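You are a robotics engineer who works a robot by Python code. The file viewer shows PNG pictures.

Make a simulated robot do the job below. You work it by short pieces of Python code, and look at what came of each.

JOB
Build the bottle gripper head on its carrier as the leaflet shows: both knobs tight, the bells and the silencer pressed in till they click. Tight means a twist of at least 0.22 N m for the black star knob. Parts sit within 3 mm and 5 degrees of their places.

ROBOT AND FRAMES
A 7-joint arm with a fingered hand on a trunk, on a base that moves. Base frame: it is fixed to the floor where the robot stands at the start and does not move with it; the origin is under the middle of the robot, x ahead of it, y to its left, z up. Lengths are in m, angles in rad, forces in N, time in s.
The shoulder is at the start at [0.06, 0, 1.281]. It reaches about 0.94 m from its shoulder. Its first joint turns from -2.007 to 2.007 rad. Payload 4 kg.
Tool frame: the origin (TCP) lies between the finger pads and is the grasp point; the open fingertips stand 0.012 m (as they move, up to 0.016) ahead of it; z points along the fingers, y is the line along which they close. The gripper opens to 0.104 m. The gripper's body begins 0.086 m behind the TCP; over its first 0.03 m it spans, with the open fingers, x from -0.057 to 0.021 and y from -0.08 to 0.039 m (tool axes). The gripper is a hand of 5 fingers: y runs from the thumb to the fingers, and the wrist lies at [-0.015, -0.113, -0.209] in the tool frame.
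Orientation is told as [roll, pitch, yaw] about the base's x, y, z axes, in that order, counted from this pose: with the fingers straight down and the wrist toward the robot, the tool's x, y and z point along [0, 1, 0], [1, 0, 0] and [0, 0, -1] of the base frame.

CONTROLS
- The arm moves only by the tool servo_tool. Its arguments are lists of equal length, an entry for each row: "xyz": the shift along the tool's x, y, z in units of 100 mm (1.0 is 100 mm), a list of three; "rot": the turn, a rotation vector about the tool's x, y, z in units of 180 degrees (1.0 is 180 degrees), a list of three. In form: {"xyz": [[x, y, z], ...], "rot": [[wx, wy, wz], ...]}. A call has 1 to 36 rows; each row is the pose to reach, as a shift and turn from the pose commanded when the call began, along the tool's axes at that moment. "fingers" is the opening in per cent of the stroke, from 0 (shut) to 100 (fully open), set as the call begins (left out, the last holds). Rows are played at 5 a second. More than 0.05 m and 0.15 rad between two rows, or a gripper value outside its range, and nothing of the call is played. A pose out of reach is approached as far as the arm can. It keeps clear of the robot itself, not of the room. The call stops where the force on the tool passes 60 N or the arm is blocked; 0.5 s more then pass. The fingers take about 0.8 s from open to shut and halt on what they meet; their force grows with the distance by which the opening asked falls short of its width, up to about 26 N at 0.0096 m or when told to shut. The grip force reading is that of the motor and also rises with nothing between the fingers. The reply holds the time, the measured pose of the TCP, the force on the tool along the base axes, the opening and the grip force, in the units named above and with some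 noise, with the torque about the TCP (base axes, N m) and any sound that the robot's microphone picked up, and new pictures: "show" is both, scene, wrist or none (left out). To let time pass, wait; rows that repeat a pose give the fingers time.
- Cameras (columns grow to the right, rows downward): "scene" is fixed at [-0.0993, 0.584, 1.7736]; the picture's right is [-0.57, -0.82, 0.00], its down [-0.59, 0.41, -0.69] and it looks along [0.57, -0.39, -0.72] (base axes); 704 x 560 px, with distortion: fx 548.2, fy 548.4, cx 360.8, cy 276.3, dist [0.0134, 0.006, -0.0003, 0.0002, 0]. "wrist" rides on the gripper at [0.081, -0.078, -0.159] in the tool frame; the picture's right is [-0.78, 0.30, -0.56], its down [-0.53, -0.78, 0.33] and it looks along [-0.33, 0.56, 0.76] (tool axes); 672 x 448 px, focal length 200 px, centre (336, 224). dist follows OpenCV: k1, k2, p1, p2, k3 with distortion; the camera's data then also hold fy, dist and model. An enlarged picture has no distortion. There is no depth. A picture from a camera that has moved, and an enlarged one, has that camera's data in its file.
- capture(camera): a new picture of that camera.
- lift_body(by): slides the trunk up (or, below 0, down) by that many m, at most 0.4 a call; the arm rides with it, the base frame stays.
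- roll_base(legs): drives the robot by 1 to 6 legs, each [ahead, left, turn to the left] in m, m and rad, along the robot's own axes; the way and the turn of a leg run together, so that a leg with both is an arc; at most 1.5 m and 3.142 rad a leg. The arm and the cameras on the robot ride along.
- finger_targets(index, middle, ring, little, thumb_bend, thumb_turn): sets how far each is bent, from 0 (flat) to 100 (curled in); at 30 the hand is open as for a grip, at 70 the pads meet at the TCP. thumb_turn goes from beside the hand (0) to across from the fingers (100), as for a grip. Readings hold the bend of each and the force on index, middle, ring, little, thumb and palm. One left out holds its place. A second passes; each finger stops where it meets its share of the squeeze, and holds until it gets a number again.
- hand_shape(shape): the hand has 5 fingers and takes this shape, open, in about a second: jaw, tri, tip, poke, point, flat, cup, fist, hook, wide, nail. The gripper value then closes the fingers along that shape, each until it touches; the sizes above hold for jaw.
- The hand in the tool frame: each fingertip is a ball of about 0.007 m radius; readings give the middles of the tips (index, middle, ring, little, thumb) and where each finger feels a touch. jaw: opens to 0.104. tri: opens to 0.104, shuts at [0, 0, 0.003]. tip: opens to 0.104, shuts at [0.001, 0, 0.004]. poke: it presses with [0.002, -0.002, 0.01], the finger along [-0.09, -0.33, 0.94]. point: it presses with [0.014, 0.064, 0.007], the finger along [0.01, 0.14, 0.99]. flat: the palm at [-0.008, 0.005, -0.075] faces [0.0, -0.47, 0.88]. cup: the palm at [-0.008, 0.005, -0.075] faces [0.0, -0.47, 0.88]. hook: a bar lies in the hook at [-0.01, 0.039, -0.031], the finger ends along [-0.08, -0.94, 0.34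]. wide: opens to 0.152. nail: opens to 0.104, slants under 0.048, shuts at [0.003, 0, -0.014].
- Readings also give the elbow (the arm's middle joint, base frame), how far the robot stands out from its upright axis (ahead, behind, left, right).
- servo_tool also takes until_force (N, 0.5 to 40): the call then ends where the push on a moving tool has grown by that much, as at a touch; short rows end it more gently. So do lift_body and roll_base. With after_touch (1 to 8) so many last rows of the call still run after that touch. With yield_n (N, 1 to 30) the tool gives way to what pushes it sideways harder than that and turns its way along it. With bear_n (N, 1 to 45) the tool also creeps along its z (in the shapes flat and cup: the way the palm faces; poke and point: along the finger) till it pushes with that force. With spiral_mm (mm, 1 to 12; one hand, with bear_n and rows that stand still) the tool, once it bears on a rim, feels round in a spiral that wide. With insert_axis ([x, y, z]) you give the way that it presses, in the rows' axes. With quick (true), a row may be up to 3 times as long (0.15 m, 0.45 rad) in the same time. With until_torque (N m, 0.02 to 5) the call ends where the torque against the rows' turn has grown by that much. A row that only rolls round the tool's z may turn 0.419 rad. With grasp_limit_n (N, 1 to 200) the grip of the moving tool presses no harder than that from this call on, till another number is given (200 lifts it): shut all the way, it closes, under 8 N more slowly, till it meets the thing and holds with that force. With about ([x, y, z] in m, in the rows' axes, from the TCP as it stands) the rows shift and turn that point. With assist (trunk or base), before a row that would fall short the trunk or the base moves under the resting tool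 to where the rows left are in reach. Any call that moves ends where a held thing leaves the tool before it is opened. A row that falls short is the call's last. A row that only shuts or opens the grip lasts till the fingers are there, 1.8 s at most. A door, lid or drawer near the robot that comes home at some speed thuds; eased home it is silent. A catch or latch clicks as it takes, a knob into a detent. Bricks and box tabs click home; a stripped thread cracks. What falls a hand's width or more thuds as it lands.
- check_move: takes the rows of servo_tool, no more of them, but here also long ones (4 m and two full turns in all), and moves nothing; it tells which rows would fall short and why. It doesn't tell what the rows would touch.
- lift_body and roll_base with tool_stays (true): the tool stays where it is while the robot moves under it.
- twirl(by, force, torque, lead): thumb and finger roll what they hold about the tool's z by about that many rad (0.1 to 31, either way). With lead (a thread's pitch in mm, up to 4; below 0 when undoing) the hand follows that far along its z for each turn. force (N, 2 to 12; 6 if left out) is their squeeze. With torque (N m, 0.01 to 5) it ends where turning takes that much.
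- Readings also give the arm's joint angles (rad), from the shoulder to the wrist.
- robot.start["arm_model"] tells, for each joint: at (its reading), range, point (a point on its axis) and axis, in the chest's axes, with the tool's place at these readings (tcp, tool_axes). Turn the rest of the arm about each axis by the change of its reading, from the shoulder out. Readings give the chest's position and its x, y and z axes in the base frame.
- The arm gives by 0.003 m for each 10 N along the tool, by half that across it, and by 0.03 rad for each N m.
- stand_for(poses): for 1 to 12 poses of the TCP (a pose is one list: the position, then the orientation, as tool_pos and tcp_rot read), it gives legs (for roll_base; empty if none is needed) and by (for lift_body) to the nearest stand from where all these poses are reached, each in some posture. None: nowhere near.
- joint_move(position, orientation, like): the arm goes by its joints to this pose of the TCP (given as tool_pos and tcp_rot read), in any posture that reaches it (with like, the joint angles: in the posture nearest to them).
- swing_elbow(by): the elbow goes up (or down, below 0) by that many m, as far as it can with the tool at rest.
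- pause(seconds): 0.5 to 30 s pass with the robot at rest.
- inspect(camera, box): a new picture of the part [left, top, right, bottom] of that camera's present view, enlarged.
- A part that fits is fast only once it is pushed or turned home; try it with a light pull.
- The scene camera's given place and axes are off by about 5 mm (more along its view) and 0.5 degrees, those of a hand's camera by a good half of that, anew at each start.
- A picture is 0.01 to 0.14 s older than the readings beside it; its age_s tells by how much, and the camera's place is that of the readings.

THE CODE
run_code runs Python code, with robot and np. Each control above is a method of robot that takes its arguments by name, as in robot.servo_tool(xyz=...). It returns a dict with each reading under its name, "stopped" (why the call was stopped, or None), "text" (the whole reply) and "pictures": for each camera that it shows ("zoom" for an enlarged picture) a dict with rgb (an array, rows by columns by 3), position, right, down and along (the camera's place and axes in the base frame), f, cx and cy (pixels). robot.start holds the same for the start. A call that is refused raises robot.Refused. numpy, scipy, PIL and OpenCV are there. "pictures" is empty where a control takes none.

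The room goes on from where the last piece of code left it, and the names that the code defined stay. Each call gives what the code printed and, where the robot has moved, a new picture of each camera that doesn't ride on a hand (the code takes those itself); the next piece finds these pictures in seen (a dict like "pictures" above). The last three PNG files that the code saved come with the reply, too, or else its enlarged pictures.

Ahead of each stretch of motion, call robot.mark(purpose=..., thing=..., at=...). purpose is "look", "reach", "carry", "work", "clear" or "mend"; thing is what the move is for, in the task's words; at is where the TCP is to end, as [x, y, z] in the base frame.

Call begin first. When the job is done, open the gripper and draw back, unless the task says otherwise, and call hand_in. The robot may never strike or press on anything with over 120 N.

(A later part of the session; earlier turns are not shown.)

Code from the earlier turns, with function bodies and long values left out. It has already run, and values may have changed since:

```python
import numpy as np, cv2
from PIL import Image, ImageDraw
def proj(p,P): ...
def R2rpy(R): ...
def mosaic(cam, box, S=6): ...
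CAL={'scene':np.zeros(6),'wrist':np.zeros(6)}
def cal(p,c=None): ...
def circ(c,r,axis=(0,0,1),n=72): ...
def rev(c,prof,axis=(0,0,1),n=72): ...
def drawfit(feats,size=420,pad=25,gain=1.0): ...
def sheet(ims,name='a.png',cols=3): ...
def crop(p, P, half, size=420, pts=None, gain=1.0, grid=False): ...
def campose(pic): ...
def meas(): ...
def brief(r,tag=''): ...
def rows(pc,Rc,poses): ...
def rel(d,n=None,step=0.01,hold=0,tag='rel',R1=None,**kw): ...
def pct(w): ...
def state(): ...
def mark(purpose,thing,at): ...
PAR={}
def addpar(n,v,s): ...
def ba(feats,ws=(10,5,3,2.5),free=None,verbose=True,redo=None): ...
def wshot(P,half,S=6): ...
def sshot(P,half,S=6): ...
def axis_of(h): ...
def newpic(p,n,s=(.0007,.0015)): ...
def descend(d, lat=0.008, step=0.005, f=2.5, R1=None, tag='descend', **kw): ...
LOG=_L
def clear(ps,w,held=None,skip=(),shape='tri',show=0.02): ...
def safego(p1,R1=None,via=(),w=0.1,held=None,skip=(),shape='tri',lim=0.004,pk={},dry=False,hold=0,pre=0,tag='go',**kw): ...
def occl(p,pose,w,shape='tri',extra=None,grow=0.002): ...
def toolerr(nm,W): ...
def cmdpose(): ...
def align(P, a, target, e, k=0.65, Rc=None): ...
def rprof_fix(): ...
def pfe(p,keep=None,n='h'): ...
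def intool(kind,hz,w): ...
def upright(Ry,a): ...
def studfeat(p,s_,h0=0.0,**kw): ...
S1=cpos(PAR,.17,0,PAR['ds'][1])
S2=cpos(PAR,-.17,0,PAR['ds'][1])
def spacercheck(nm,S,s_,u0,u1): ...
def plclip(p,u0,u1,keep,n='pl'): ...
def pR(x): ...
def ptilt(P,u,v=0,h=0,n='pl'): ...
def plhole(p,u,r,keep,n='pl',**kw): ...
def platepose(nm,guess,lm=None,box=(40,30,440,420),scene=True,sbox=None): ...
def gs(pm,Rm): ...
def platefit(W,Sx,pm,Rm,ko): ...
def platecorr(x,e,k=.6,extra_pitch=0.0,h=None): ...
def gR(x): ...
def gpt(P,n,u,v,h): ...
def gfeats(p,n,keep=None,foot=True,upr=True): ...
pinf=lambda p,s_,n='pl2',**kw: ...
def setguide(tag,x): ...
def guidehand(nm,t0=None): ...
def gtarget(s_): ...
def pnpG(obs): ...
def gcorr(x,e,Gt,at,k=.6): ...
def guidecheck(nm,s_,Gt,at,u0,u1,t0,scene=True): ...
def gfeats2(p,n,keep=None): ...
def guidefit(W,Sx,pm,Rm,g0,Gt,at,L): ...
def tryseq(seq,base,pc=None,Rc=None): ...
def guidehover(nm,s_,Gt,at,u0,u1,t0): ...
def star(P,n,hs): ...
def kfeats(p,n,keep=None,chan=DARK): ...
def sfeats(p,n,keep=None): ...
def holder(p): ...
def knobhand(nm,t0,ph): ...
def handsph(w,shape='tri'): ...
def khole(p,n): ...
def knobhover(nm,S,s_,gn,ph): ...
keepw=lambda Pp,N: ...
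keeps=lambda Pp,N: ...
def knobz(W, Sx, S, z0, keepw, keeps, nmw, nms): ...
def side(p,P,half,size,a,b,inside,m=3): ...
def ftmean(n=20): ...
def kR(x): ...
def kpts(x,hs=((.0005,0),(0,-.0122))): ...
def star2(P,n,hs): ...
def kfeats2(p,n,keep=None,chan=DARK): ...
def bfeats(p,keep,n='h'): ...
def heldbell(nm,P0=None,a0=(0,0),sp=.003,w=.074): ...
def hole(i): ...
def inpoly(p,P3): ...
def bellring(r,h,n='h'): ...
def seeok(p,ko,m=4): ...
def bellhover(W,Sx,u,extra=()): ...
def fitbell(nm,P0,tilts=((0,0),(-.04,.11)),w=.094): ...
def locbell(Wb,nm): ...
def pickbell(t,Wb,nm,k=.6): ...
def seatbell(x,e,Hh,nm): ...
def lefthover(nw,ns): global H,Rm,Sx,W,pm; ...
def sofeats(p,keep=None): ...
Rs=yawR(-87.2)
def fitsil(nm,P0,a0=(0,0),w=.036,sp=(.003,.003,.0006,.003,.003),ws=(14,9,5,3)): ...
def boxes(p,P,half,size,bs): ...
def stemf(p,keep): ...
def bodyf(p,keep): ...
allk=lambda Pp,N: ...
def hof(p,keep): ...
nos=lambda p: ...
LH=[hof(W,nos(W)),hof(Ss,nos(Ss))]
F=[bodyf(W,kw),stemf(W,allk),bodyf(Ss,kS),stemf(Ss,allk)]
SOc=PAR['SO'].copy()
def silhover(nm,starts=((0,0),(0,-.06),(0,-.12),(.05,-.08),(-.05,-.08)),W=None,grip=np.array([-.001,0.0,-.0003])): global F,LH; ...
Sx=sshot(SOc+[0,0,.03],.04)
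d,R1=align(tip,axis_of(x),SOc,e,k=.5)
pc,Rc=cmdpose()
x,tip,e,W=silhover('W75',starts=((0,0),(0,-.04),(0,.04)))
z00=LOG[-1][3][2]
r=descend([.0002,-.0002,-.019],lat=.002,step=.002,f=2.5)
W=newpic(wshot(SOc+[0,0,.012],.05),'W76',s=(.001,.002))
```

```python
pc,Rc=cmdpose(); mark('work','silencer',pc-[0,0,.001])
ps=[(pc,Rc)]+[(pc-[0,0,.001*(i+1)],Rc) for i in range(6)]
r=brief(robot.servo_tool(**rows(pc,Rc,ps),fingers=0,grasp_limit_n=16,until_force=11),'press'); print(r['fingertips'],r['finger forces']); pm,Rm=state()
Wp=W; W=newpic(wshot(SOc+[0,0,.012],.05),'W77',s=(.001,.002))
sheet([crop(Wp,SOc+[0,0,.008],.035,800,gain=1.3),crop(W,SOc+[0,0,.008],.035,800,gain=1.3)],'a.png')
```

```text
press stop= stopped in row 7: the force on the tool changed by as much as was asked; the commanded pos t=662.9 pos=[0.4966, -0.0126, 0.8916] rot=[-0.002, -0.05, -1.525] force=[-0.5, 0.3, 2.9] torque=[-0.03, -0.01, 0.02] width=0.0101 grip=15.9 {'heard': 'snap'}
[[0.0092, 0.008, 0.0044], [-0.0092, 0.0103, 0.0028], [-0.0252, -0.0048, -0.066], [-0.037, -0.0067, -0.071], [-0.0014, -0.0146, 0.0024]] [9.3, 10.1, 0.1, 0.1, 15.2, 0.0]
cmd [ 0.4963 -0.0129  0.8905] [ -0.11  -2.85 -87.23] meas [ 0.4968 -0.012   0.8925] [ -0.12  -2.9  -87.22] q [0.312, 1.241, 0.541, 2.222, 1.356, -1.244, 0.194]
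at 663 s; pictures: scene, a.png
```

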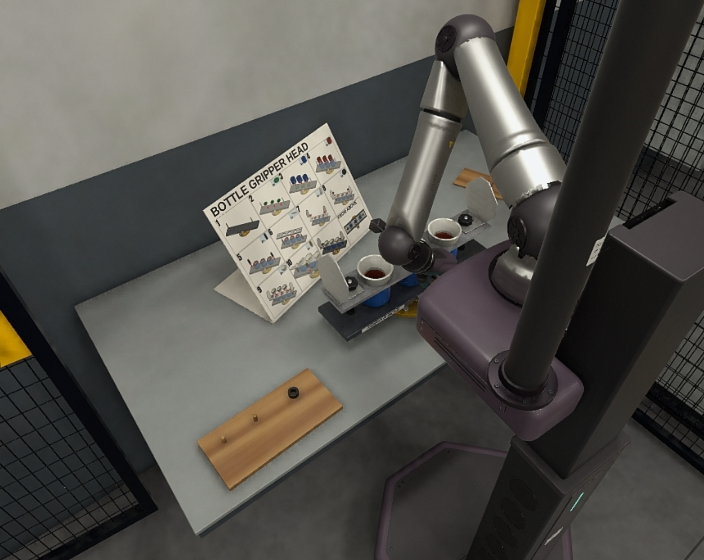

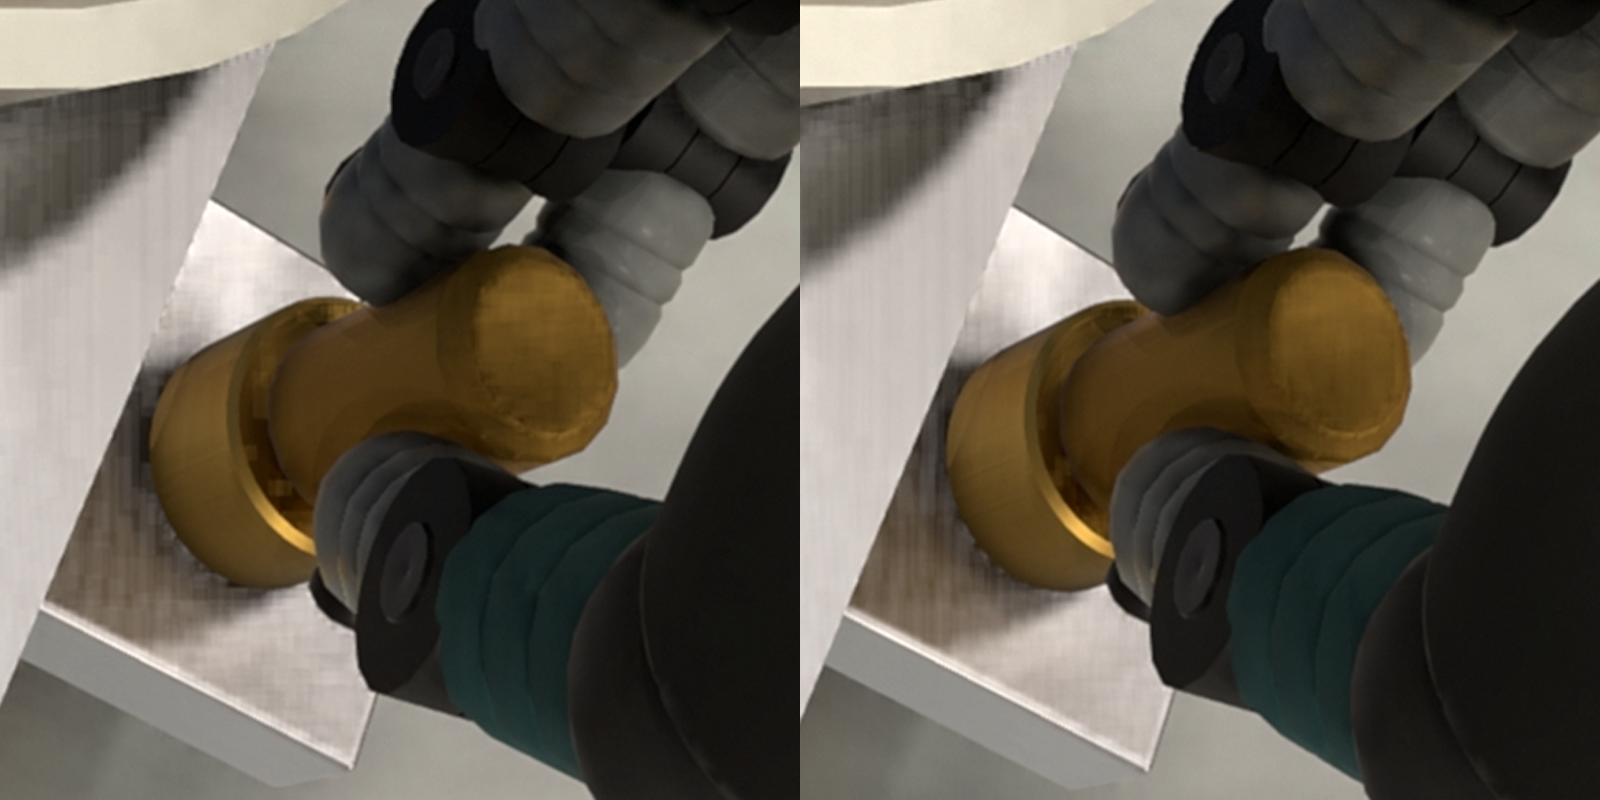

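```python
r=rel([0,0,.0024],n=5,hold=1,until_force=4.5,tag='pull'); print(r['finger forces']); pm,Rm=state()
Wp=W; W=newpic(wshot(SOc+[0,0,.012],.05),'W78',s=(.001,.002))
sheet([crop(Wp,SOc+[0,0,.008],.035,800,gain=1.3),crop(W,SOc+[0,0,.008],.035,800,gain=1.3)],'a.png')
```

```text
pull stop=  t=664.6 pos=[0.4968, -0.0127, 0.8939] rot=[-0.001, -0.048, -1.522] force=[-0.3, 1.4, -4.0] torque=[0.04, -0.01, 0.01] width=0.0101 grip=15.9 
[7.3, 9.0, 0.0, 0.0, 14.0, 0.1]
cmd [ 0.4963 -0.0129  0.8928] [ -0.11  -2.83 -87.23] meas [ 0.4966 -0.0109  0.8936] [ -0.17  -2.92 -87.23] q [0.314, 1.237, 0.541, 2.224, 1.356, -1.243, 0.192]
at 665 s; pictures: scene, a.png
```

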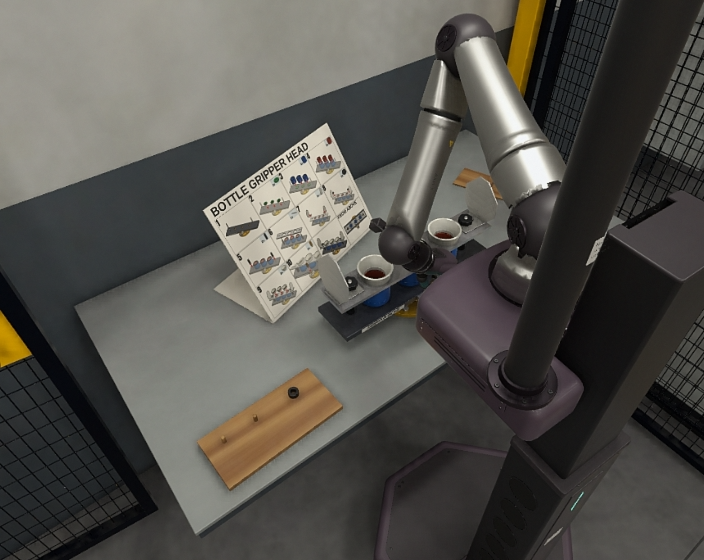

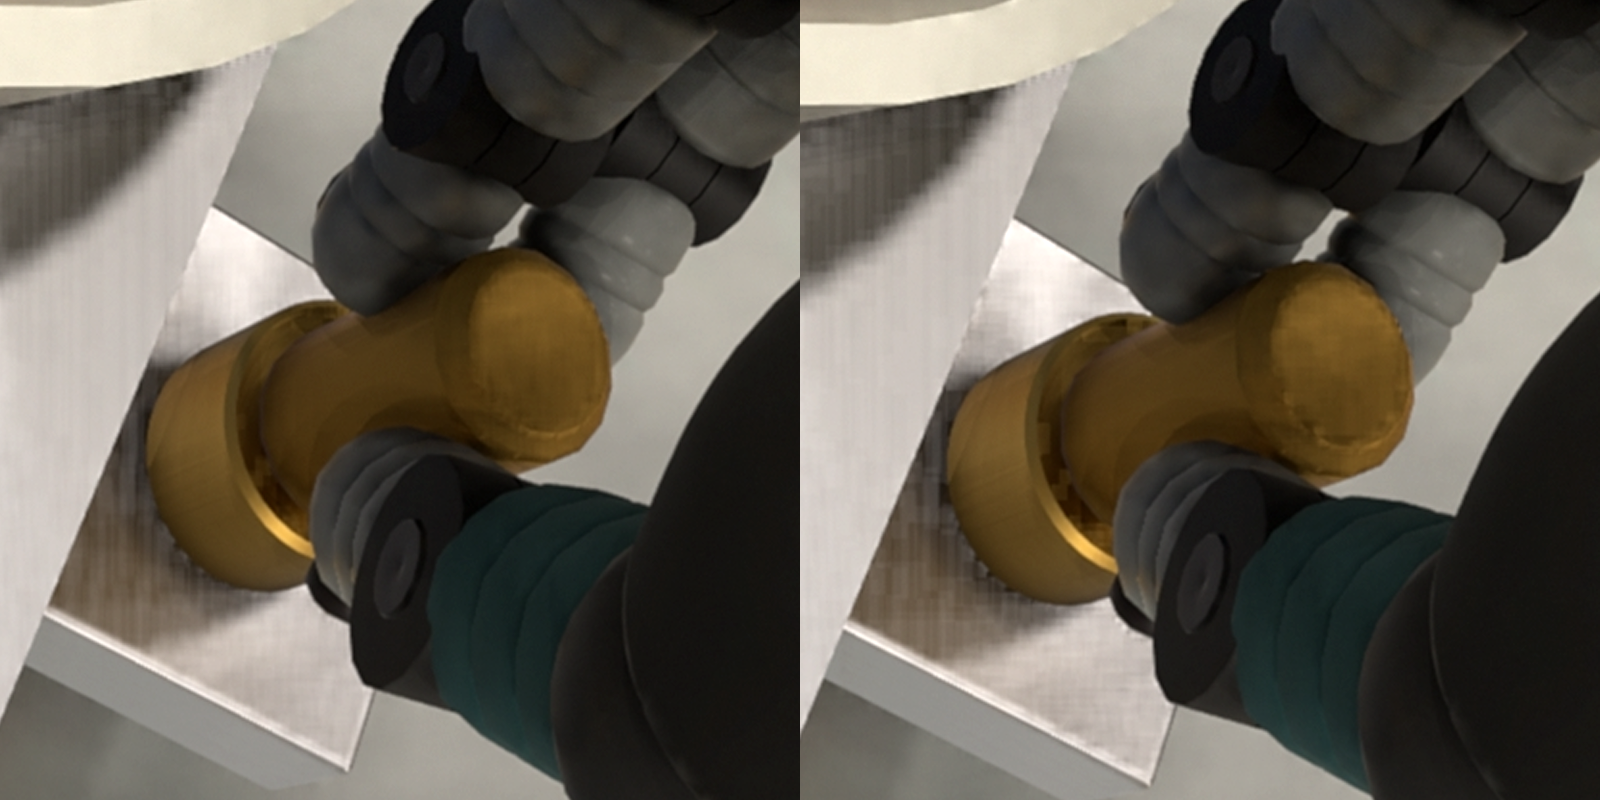

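```python
pc,Rc=cmdpose(); pe=np.array([.50,-.03,1.12]); via=[pc+[-.002,0,.08],pc+[-.002,-.005,.16]]
ps=safego(pe,Rs,via=via,w=.06,skip=('so','car'),pk=dict(rs=(.2,.9)),dry=True)
mark('clear','silencer',pe)
r=rel([0,0,-.0008],n=1,hold=1,fingers=pct(.06),tag='open'); assert r['gripper_width']>.045 and 'heard' not in r
safego(pe,Rs,via=via,w=.06,skip=('so','car'),pk=dict(rs=(.2,.9)),lim=.008)
pm,Rm=state()
W=mosaic('wrist',(60,40,520,420),S=2.5); Image.fromarray(W['rgb']).save('b.png')
Sx=mosaic('scene',(305,170,505,345)); Image.fromarray(Sx['rgb']).save('a.png')
```

```text
8 rows; clearance {} | every row is in reach
open stop=  t=666.5 pos=[0.4965, -0.0129, 0.8938] rot=[-0.002, -0.05, -1.522] force=[-0.4, -0.2, 0.7] torque=[0.03, 0.02, -0.01] width=0.0596 grip=0.1 
8 rows; clearance {} | every row is in reach
go stop=  t=668.6 pos=[0.5003, -0.029, 1.1195] rot=[0.002, 0.002, -1.521] force=[0.5, 0.6, -0.6] torque=[-0.01, 0.03, -0.04] width=0.0596 grip=0.1 
   elbow [0.308, -0.046, 1.6058] q [0.834, 0.34, 1.107, 2.395, 2.054, -1.131, -0.581]
cmd [ 0.5001 -0.0301  1.1202] [  0.     0.01 -87.2 ] meas [ 0.5006 -0.0277  1.1196] [  0.11   0.03 -87.24] q [0.834, 0.34, 1.107, 2.395, 2.054, -1.131, -0.581]
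at 669 s; pictures: scene, b.png, a.png
```

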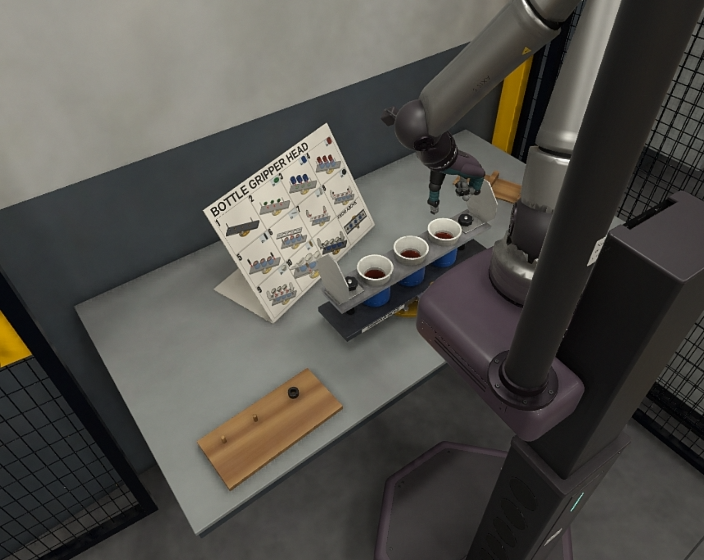

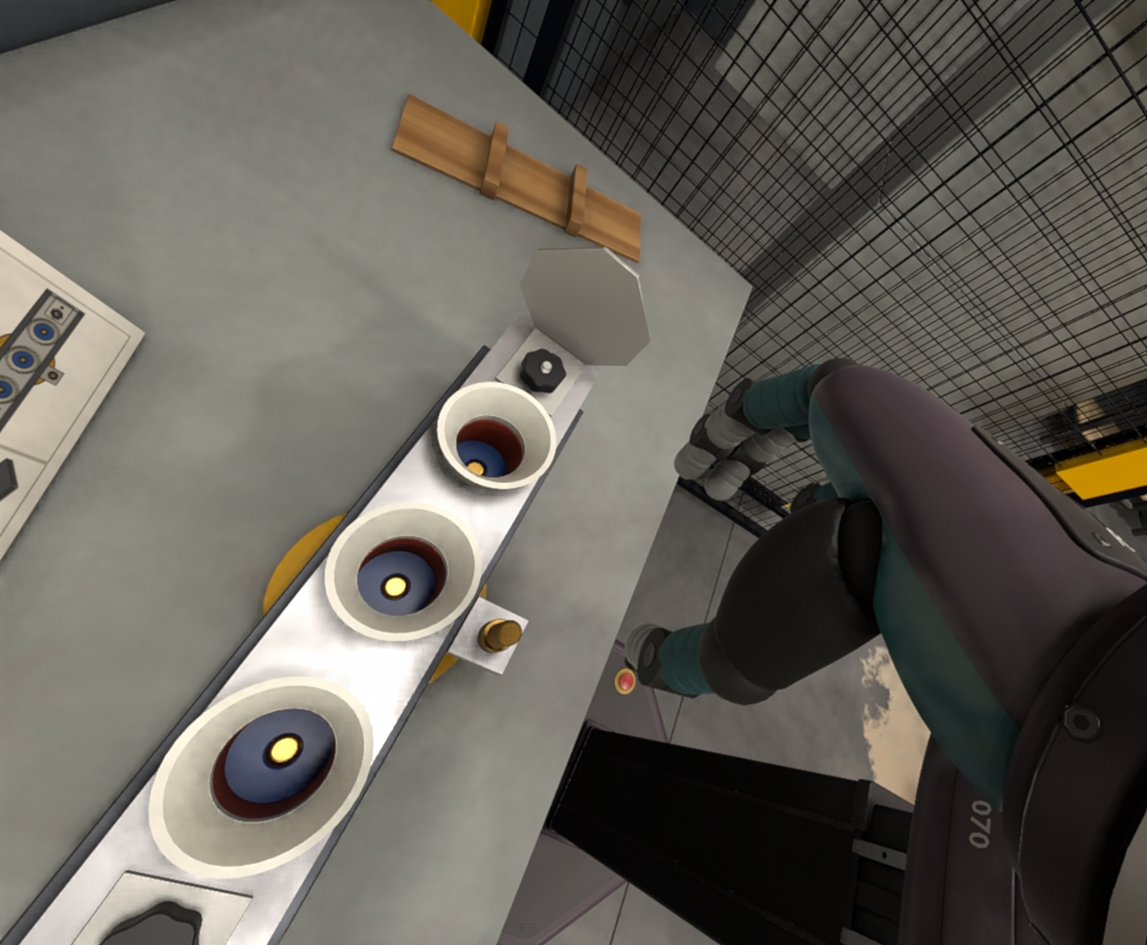

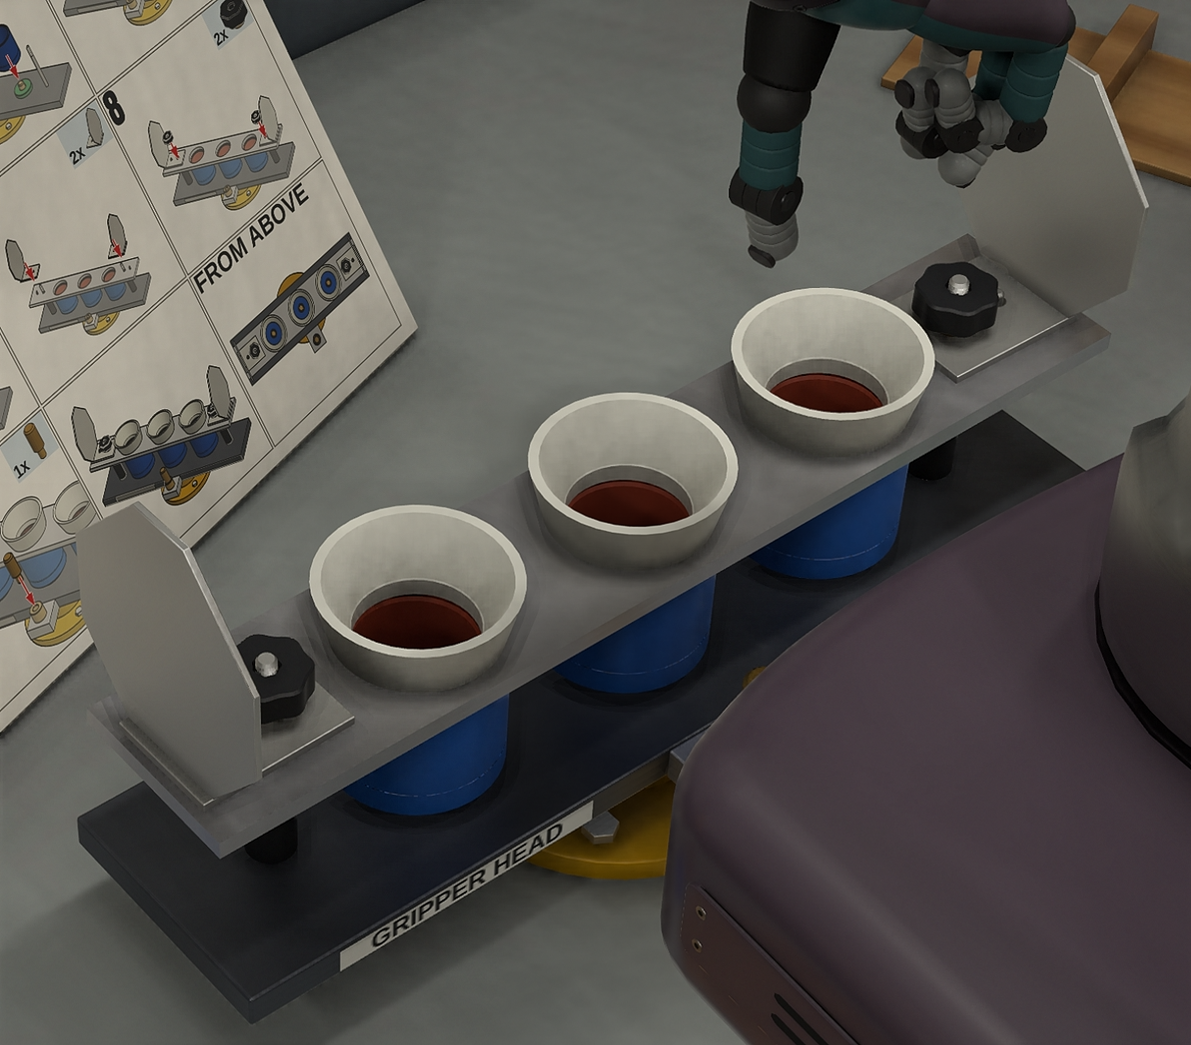

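```python
Sx=newpic(Sx,'S80',s=(.0002,.0002)); FF=[]
for nm_ in 'LMR':
    Hh=hole(nm_); n='f'+nm_; addpar(n,[*(Hh-[0,0,.0078]),0,0],[.0003,.0003,.003,.05,.05]); G=bfeats(Sx,None,n)[:2]; ba(G,ws=(6,4,3),free=[n],verbose=False); FF+=G
    print('bell',nm_,'rel. hole mm',((PAR[n][:3]-Hh)*1e3).round(1),'tilt deg',np.degrees(PAR[n][3:]).round(2),[(int((abs(f['d'])<1.2).sum()),f['n']) for f in G])
for n,S_,keep in (('kL',S1,lambda Pp,N:Pp[:,0]>proj(cal(Sx),S1)[0][0]+2),('kR',S2,None)):
    best=[]
    for ph_ in np.arange(0,51.4,8.5):
        addpar(n,[*S_[:2],.952,0,0,np.radians(ph_)],[.0002,.0002,.003,.002,.002,.3]); G=kfeats(Sx,n,keep); ba(G,ws=(6,4,3),free=[n],verbose=False); best.append(((abs(G[0]['d'])<1.2).sum(),PAR[n].copy()))
    b=max(best,key=lambda b:b[0]); print(n,int(b[0]),'top z',b[1][2].round(4),'phase',(np.degrees(b[1][5])%51.43).round(1))
pm,Rm=meas(); Wz=newpic(wshot(SOc+[0,0,.012],.04),'W80',s=(.001,.002))
addpar('h',[*(SOc-[0,0,.0138]),0,0],[.002,.002,.002,.05,.05]); G=sfeats(Wz,'h')
pts=np.vstack([rev(SOc,[(.009,0),(.009,.0275),(.007,.0294)],n=36),circ(SOc,.0113,n=36)])
Wg=mosaic('wrist',(235,120,335,225))
print('GA',PAR['GA'],'GB',PAR['GB'])
for g in ('GA','GB'):
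    old=PAR[g].copy(); kk_=lambda Pp,N,S_=(S2 if g=='GA' else S1): np.linalg.norm(Pp-proj(cal(Sx),S_-[0,0,.012])[0],axis=1)>62
    addpar(g,old,[.001,.001,.0003,.05,.01,.01][:len(old)]); G=gfeats2(Sx,g,kk_)[:2]; ba(G,ws=(6,4,3),free=[g],verbose=False); print(g,'change',(PAR[g]-old).round(4),[(int((abs(f['d'])<1.2).sum()),f['n']) for f in G])
now=robot.capture(camera='scene')['pictures']['scene']['rgb']; st=robot.start['pictures']['scene']['rgb']
sheet([st,now],'b.png')
sheet([crop(Wz,SOc+[0,0,.012],.03,700,gain=1.3,pts=pts),cv2.resize(Wg['rgb'],(700,int(700*Wg['rgb'].shape[0]/Wg['rgb'].shape[1])))],'a.png')
```

```text
bell L rel. hole mm [ 0.1 -0.1 -7.9] tilt deg [ 0.14 -0.07] [(146, 160), (131, 131)]
bell M rel. hole mm [-0.1 -0.2 -8. ] tilt deg [ 0.1 -0.1] [(125, 154), (125, 125)]
bell R rel. hole mm [-0.2 -0.3 -8.1] tilt deg [ 0.09 -0.13] [(130, 148), (120, 120)]
kL 31 top z 0.9515 phase 34.4
kR 66 top z 0.9516 phase 48.9
GA [ 0.583  -0.1772  0.9298 -1.5478 -0.0021  0.0006] GB [ 0.5673  0.1611  0.9289  1.6401 -0.0046 -0.0062]
GA change [-0.0007 -0.0001 -0.     -0.0011  0.0024  0.0003] [(40, 52), (22, 63)]
GB change [-0.0004 -0.0002  0.     -0.0124  0.0043  0.0042] [(35, 35), (30, 48)]
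at 669 s; pictures: b.png, a.png
```

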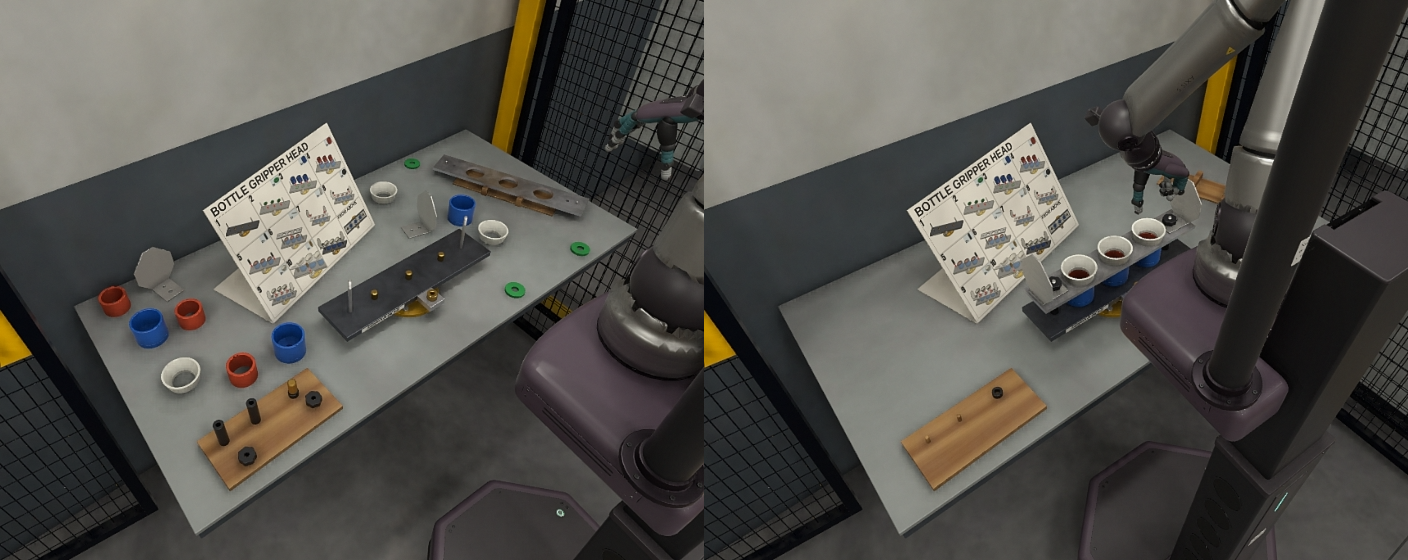

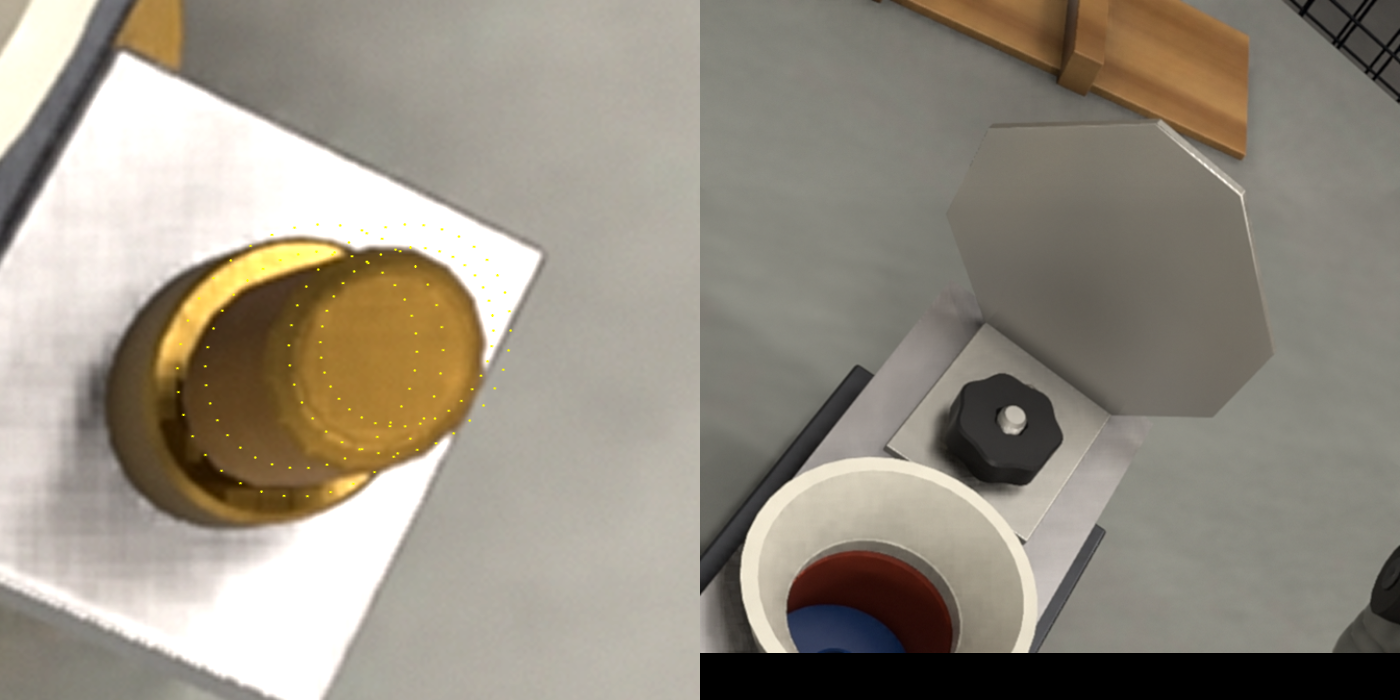

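Request:
hand_in()

```text
Handed in.
```

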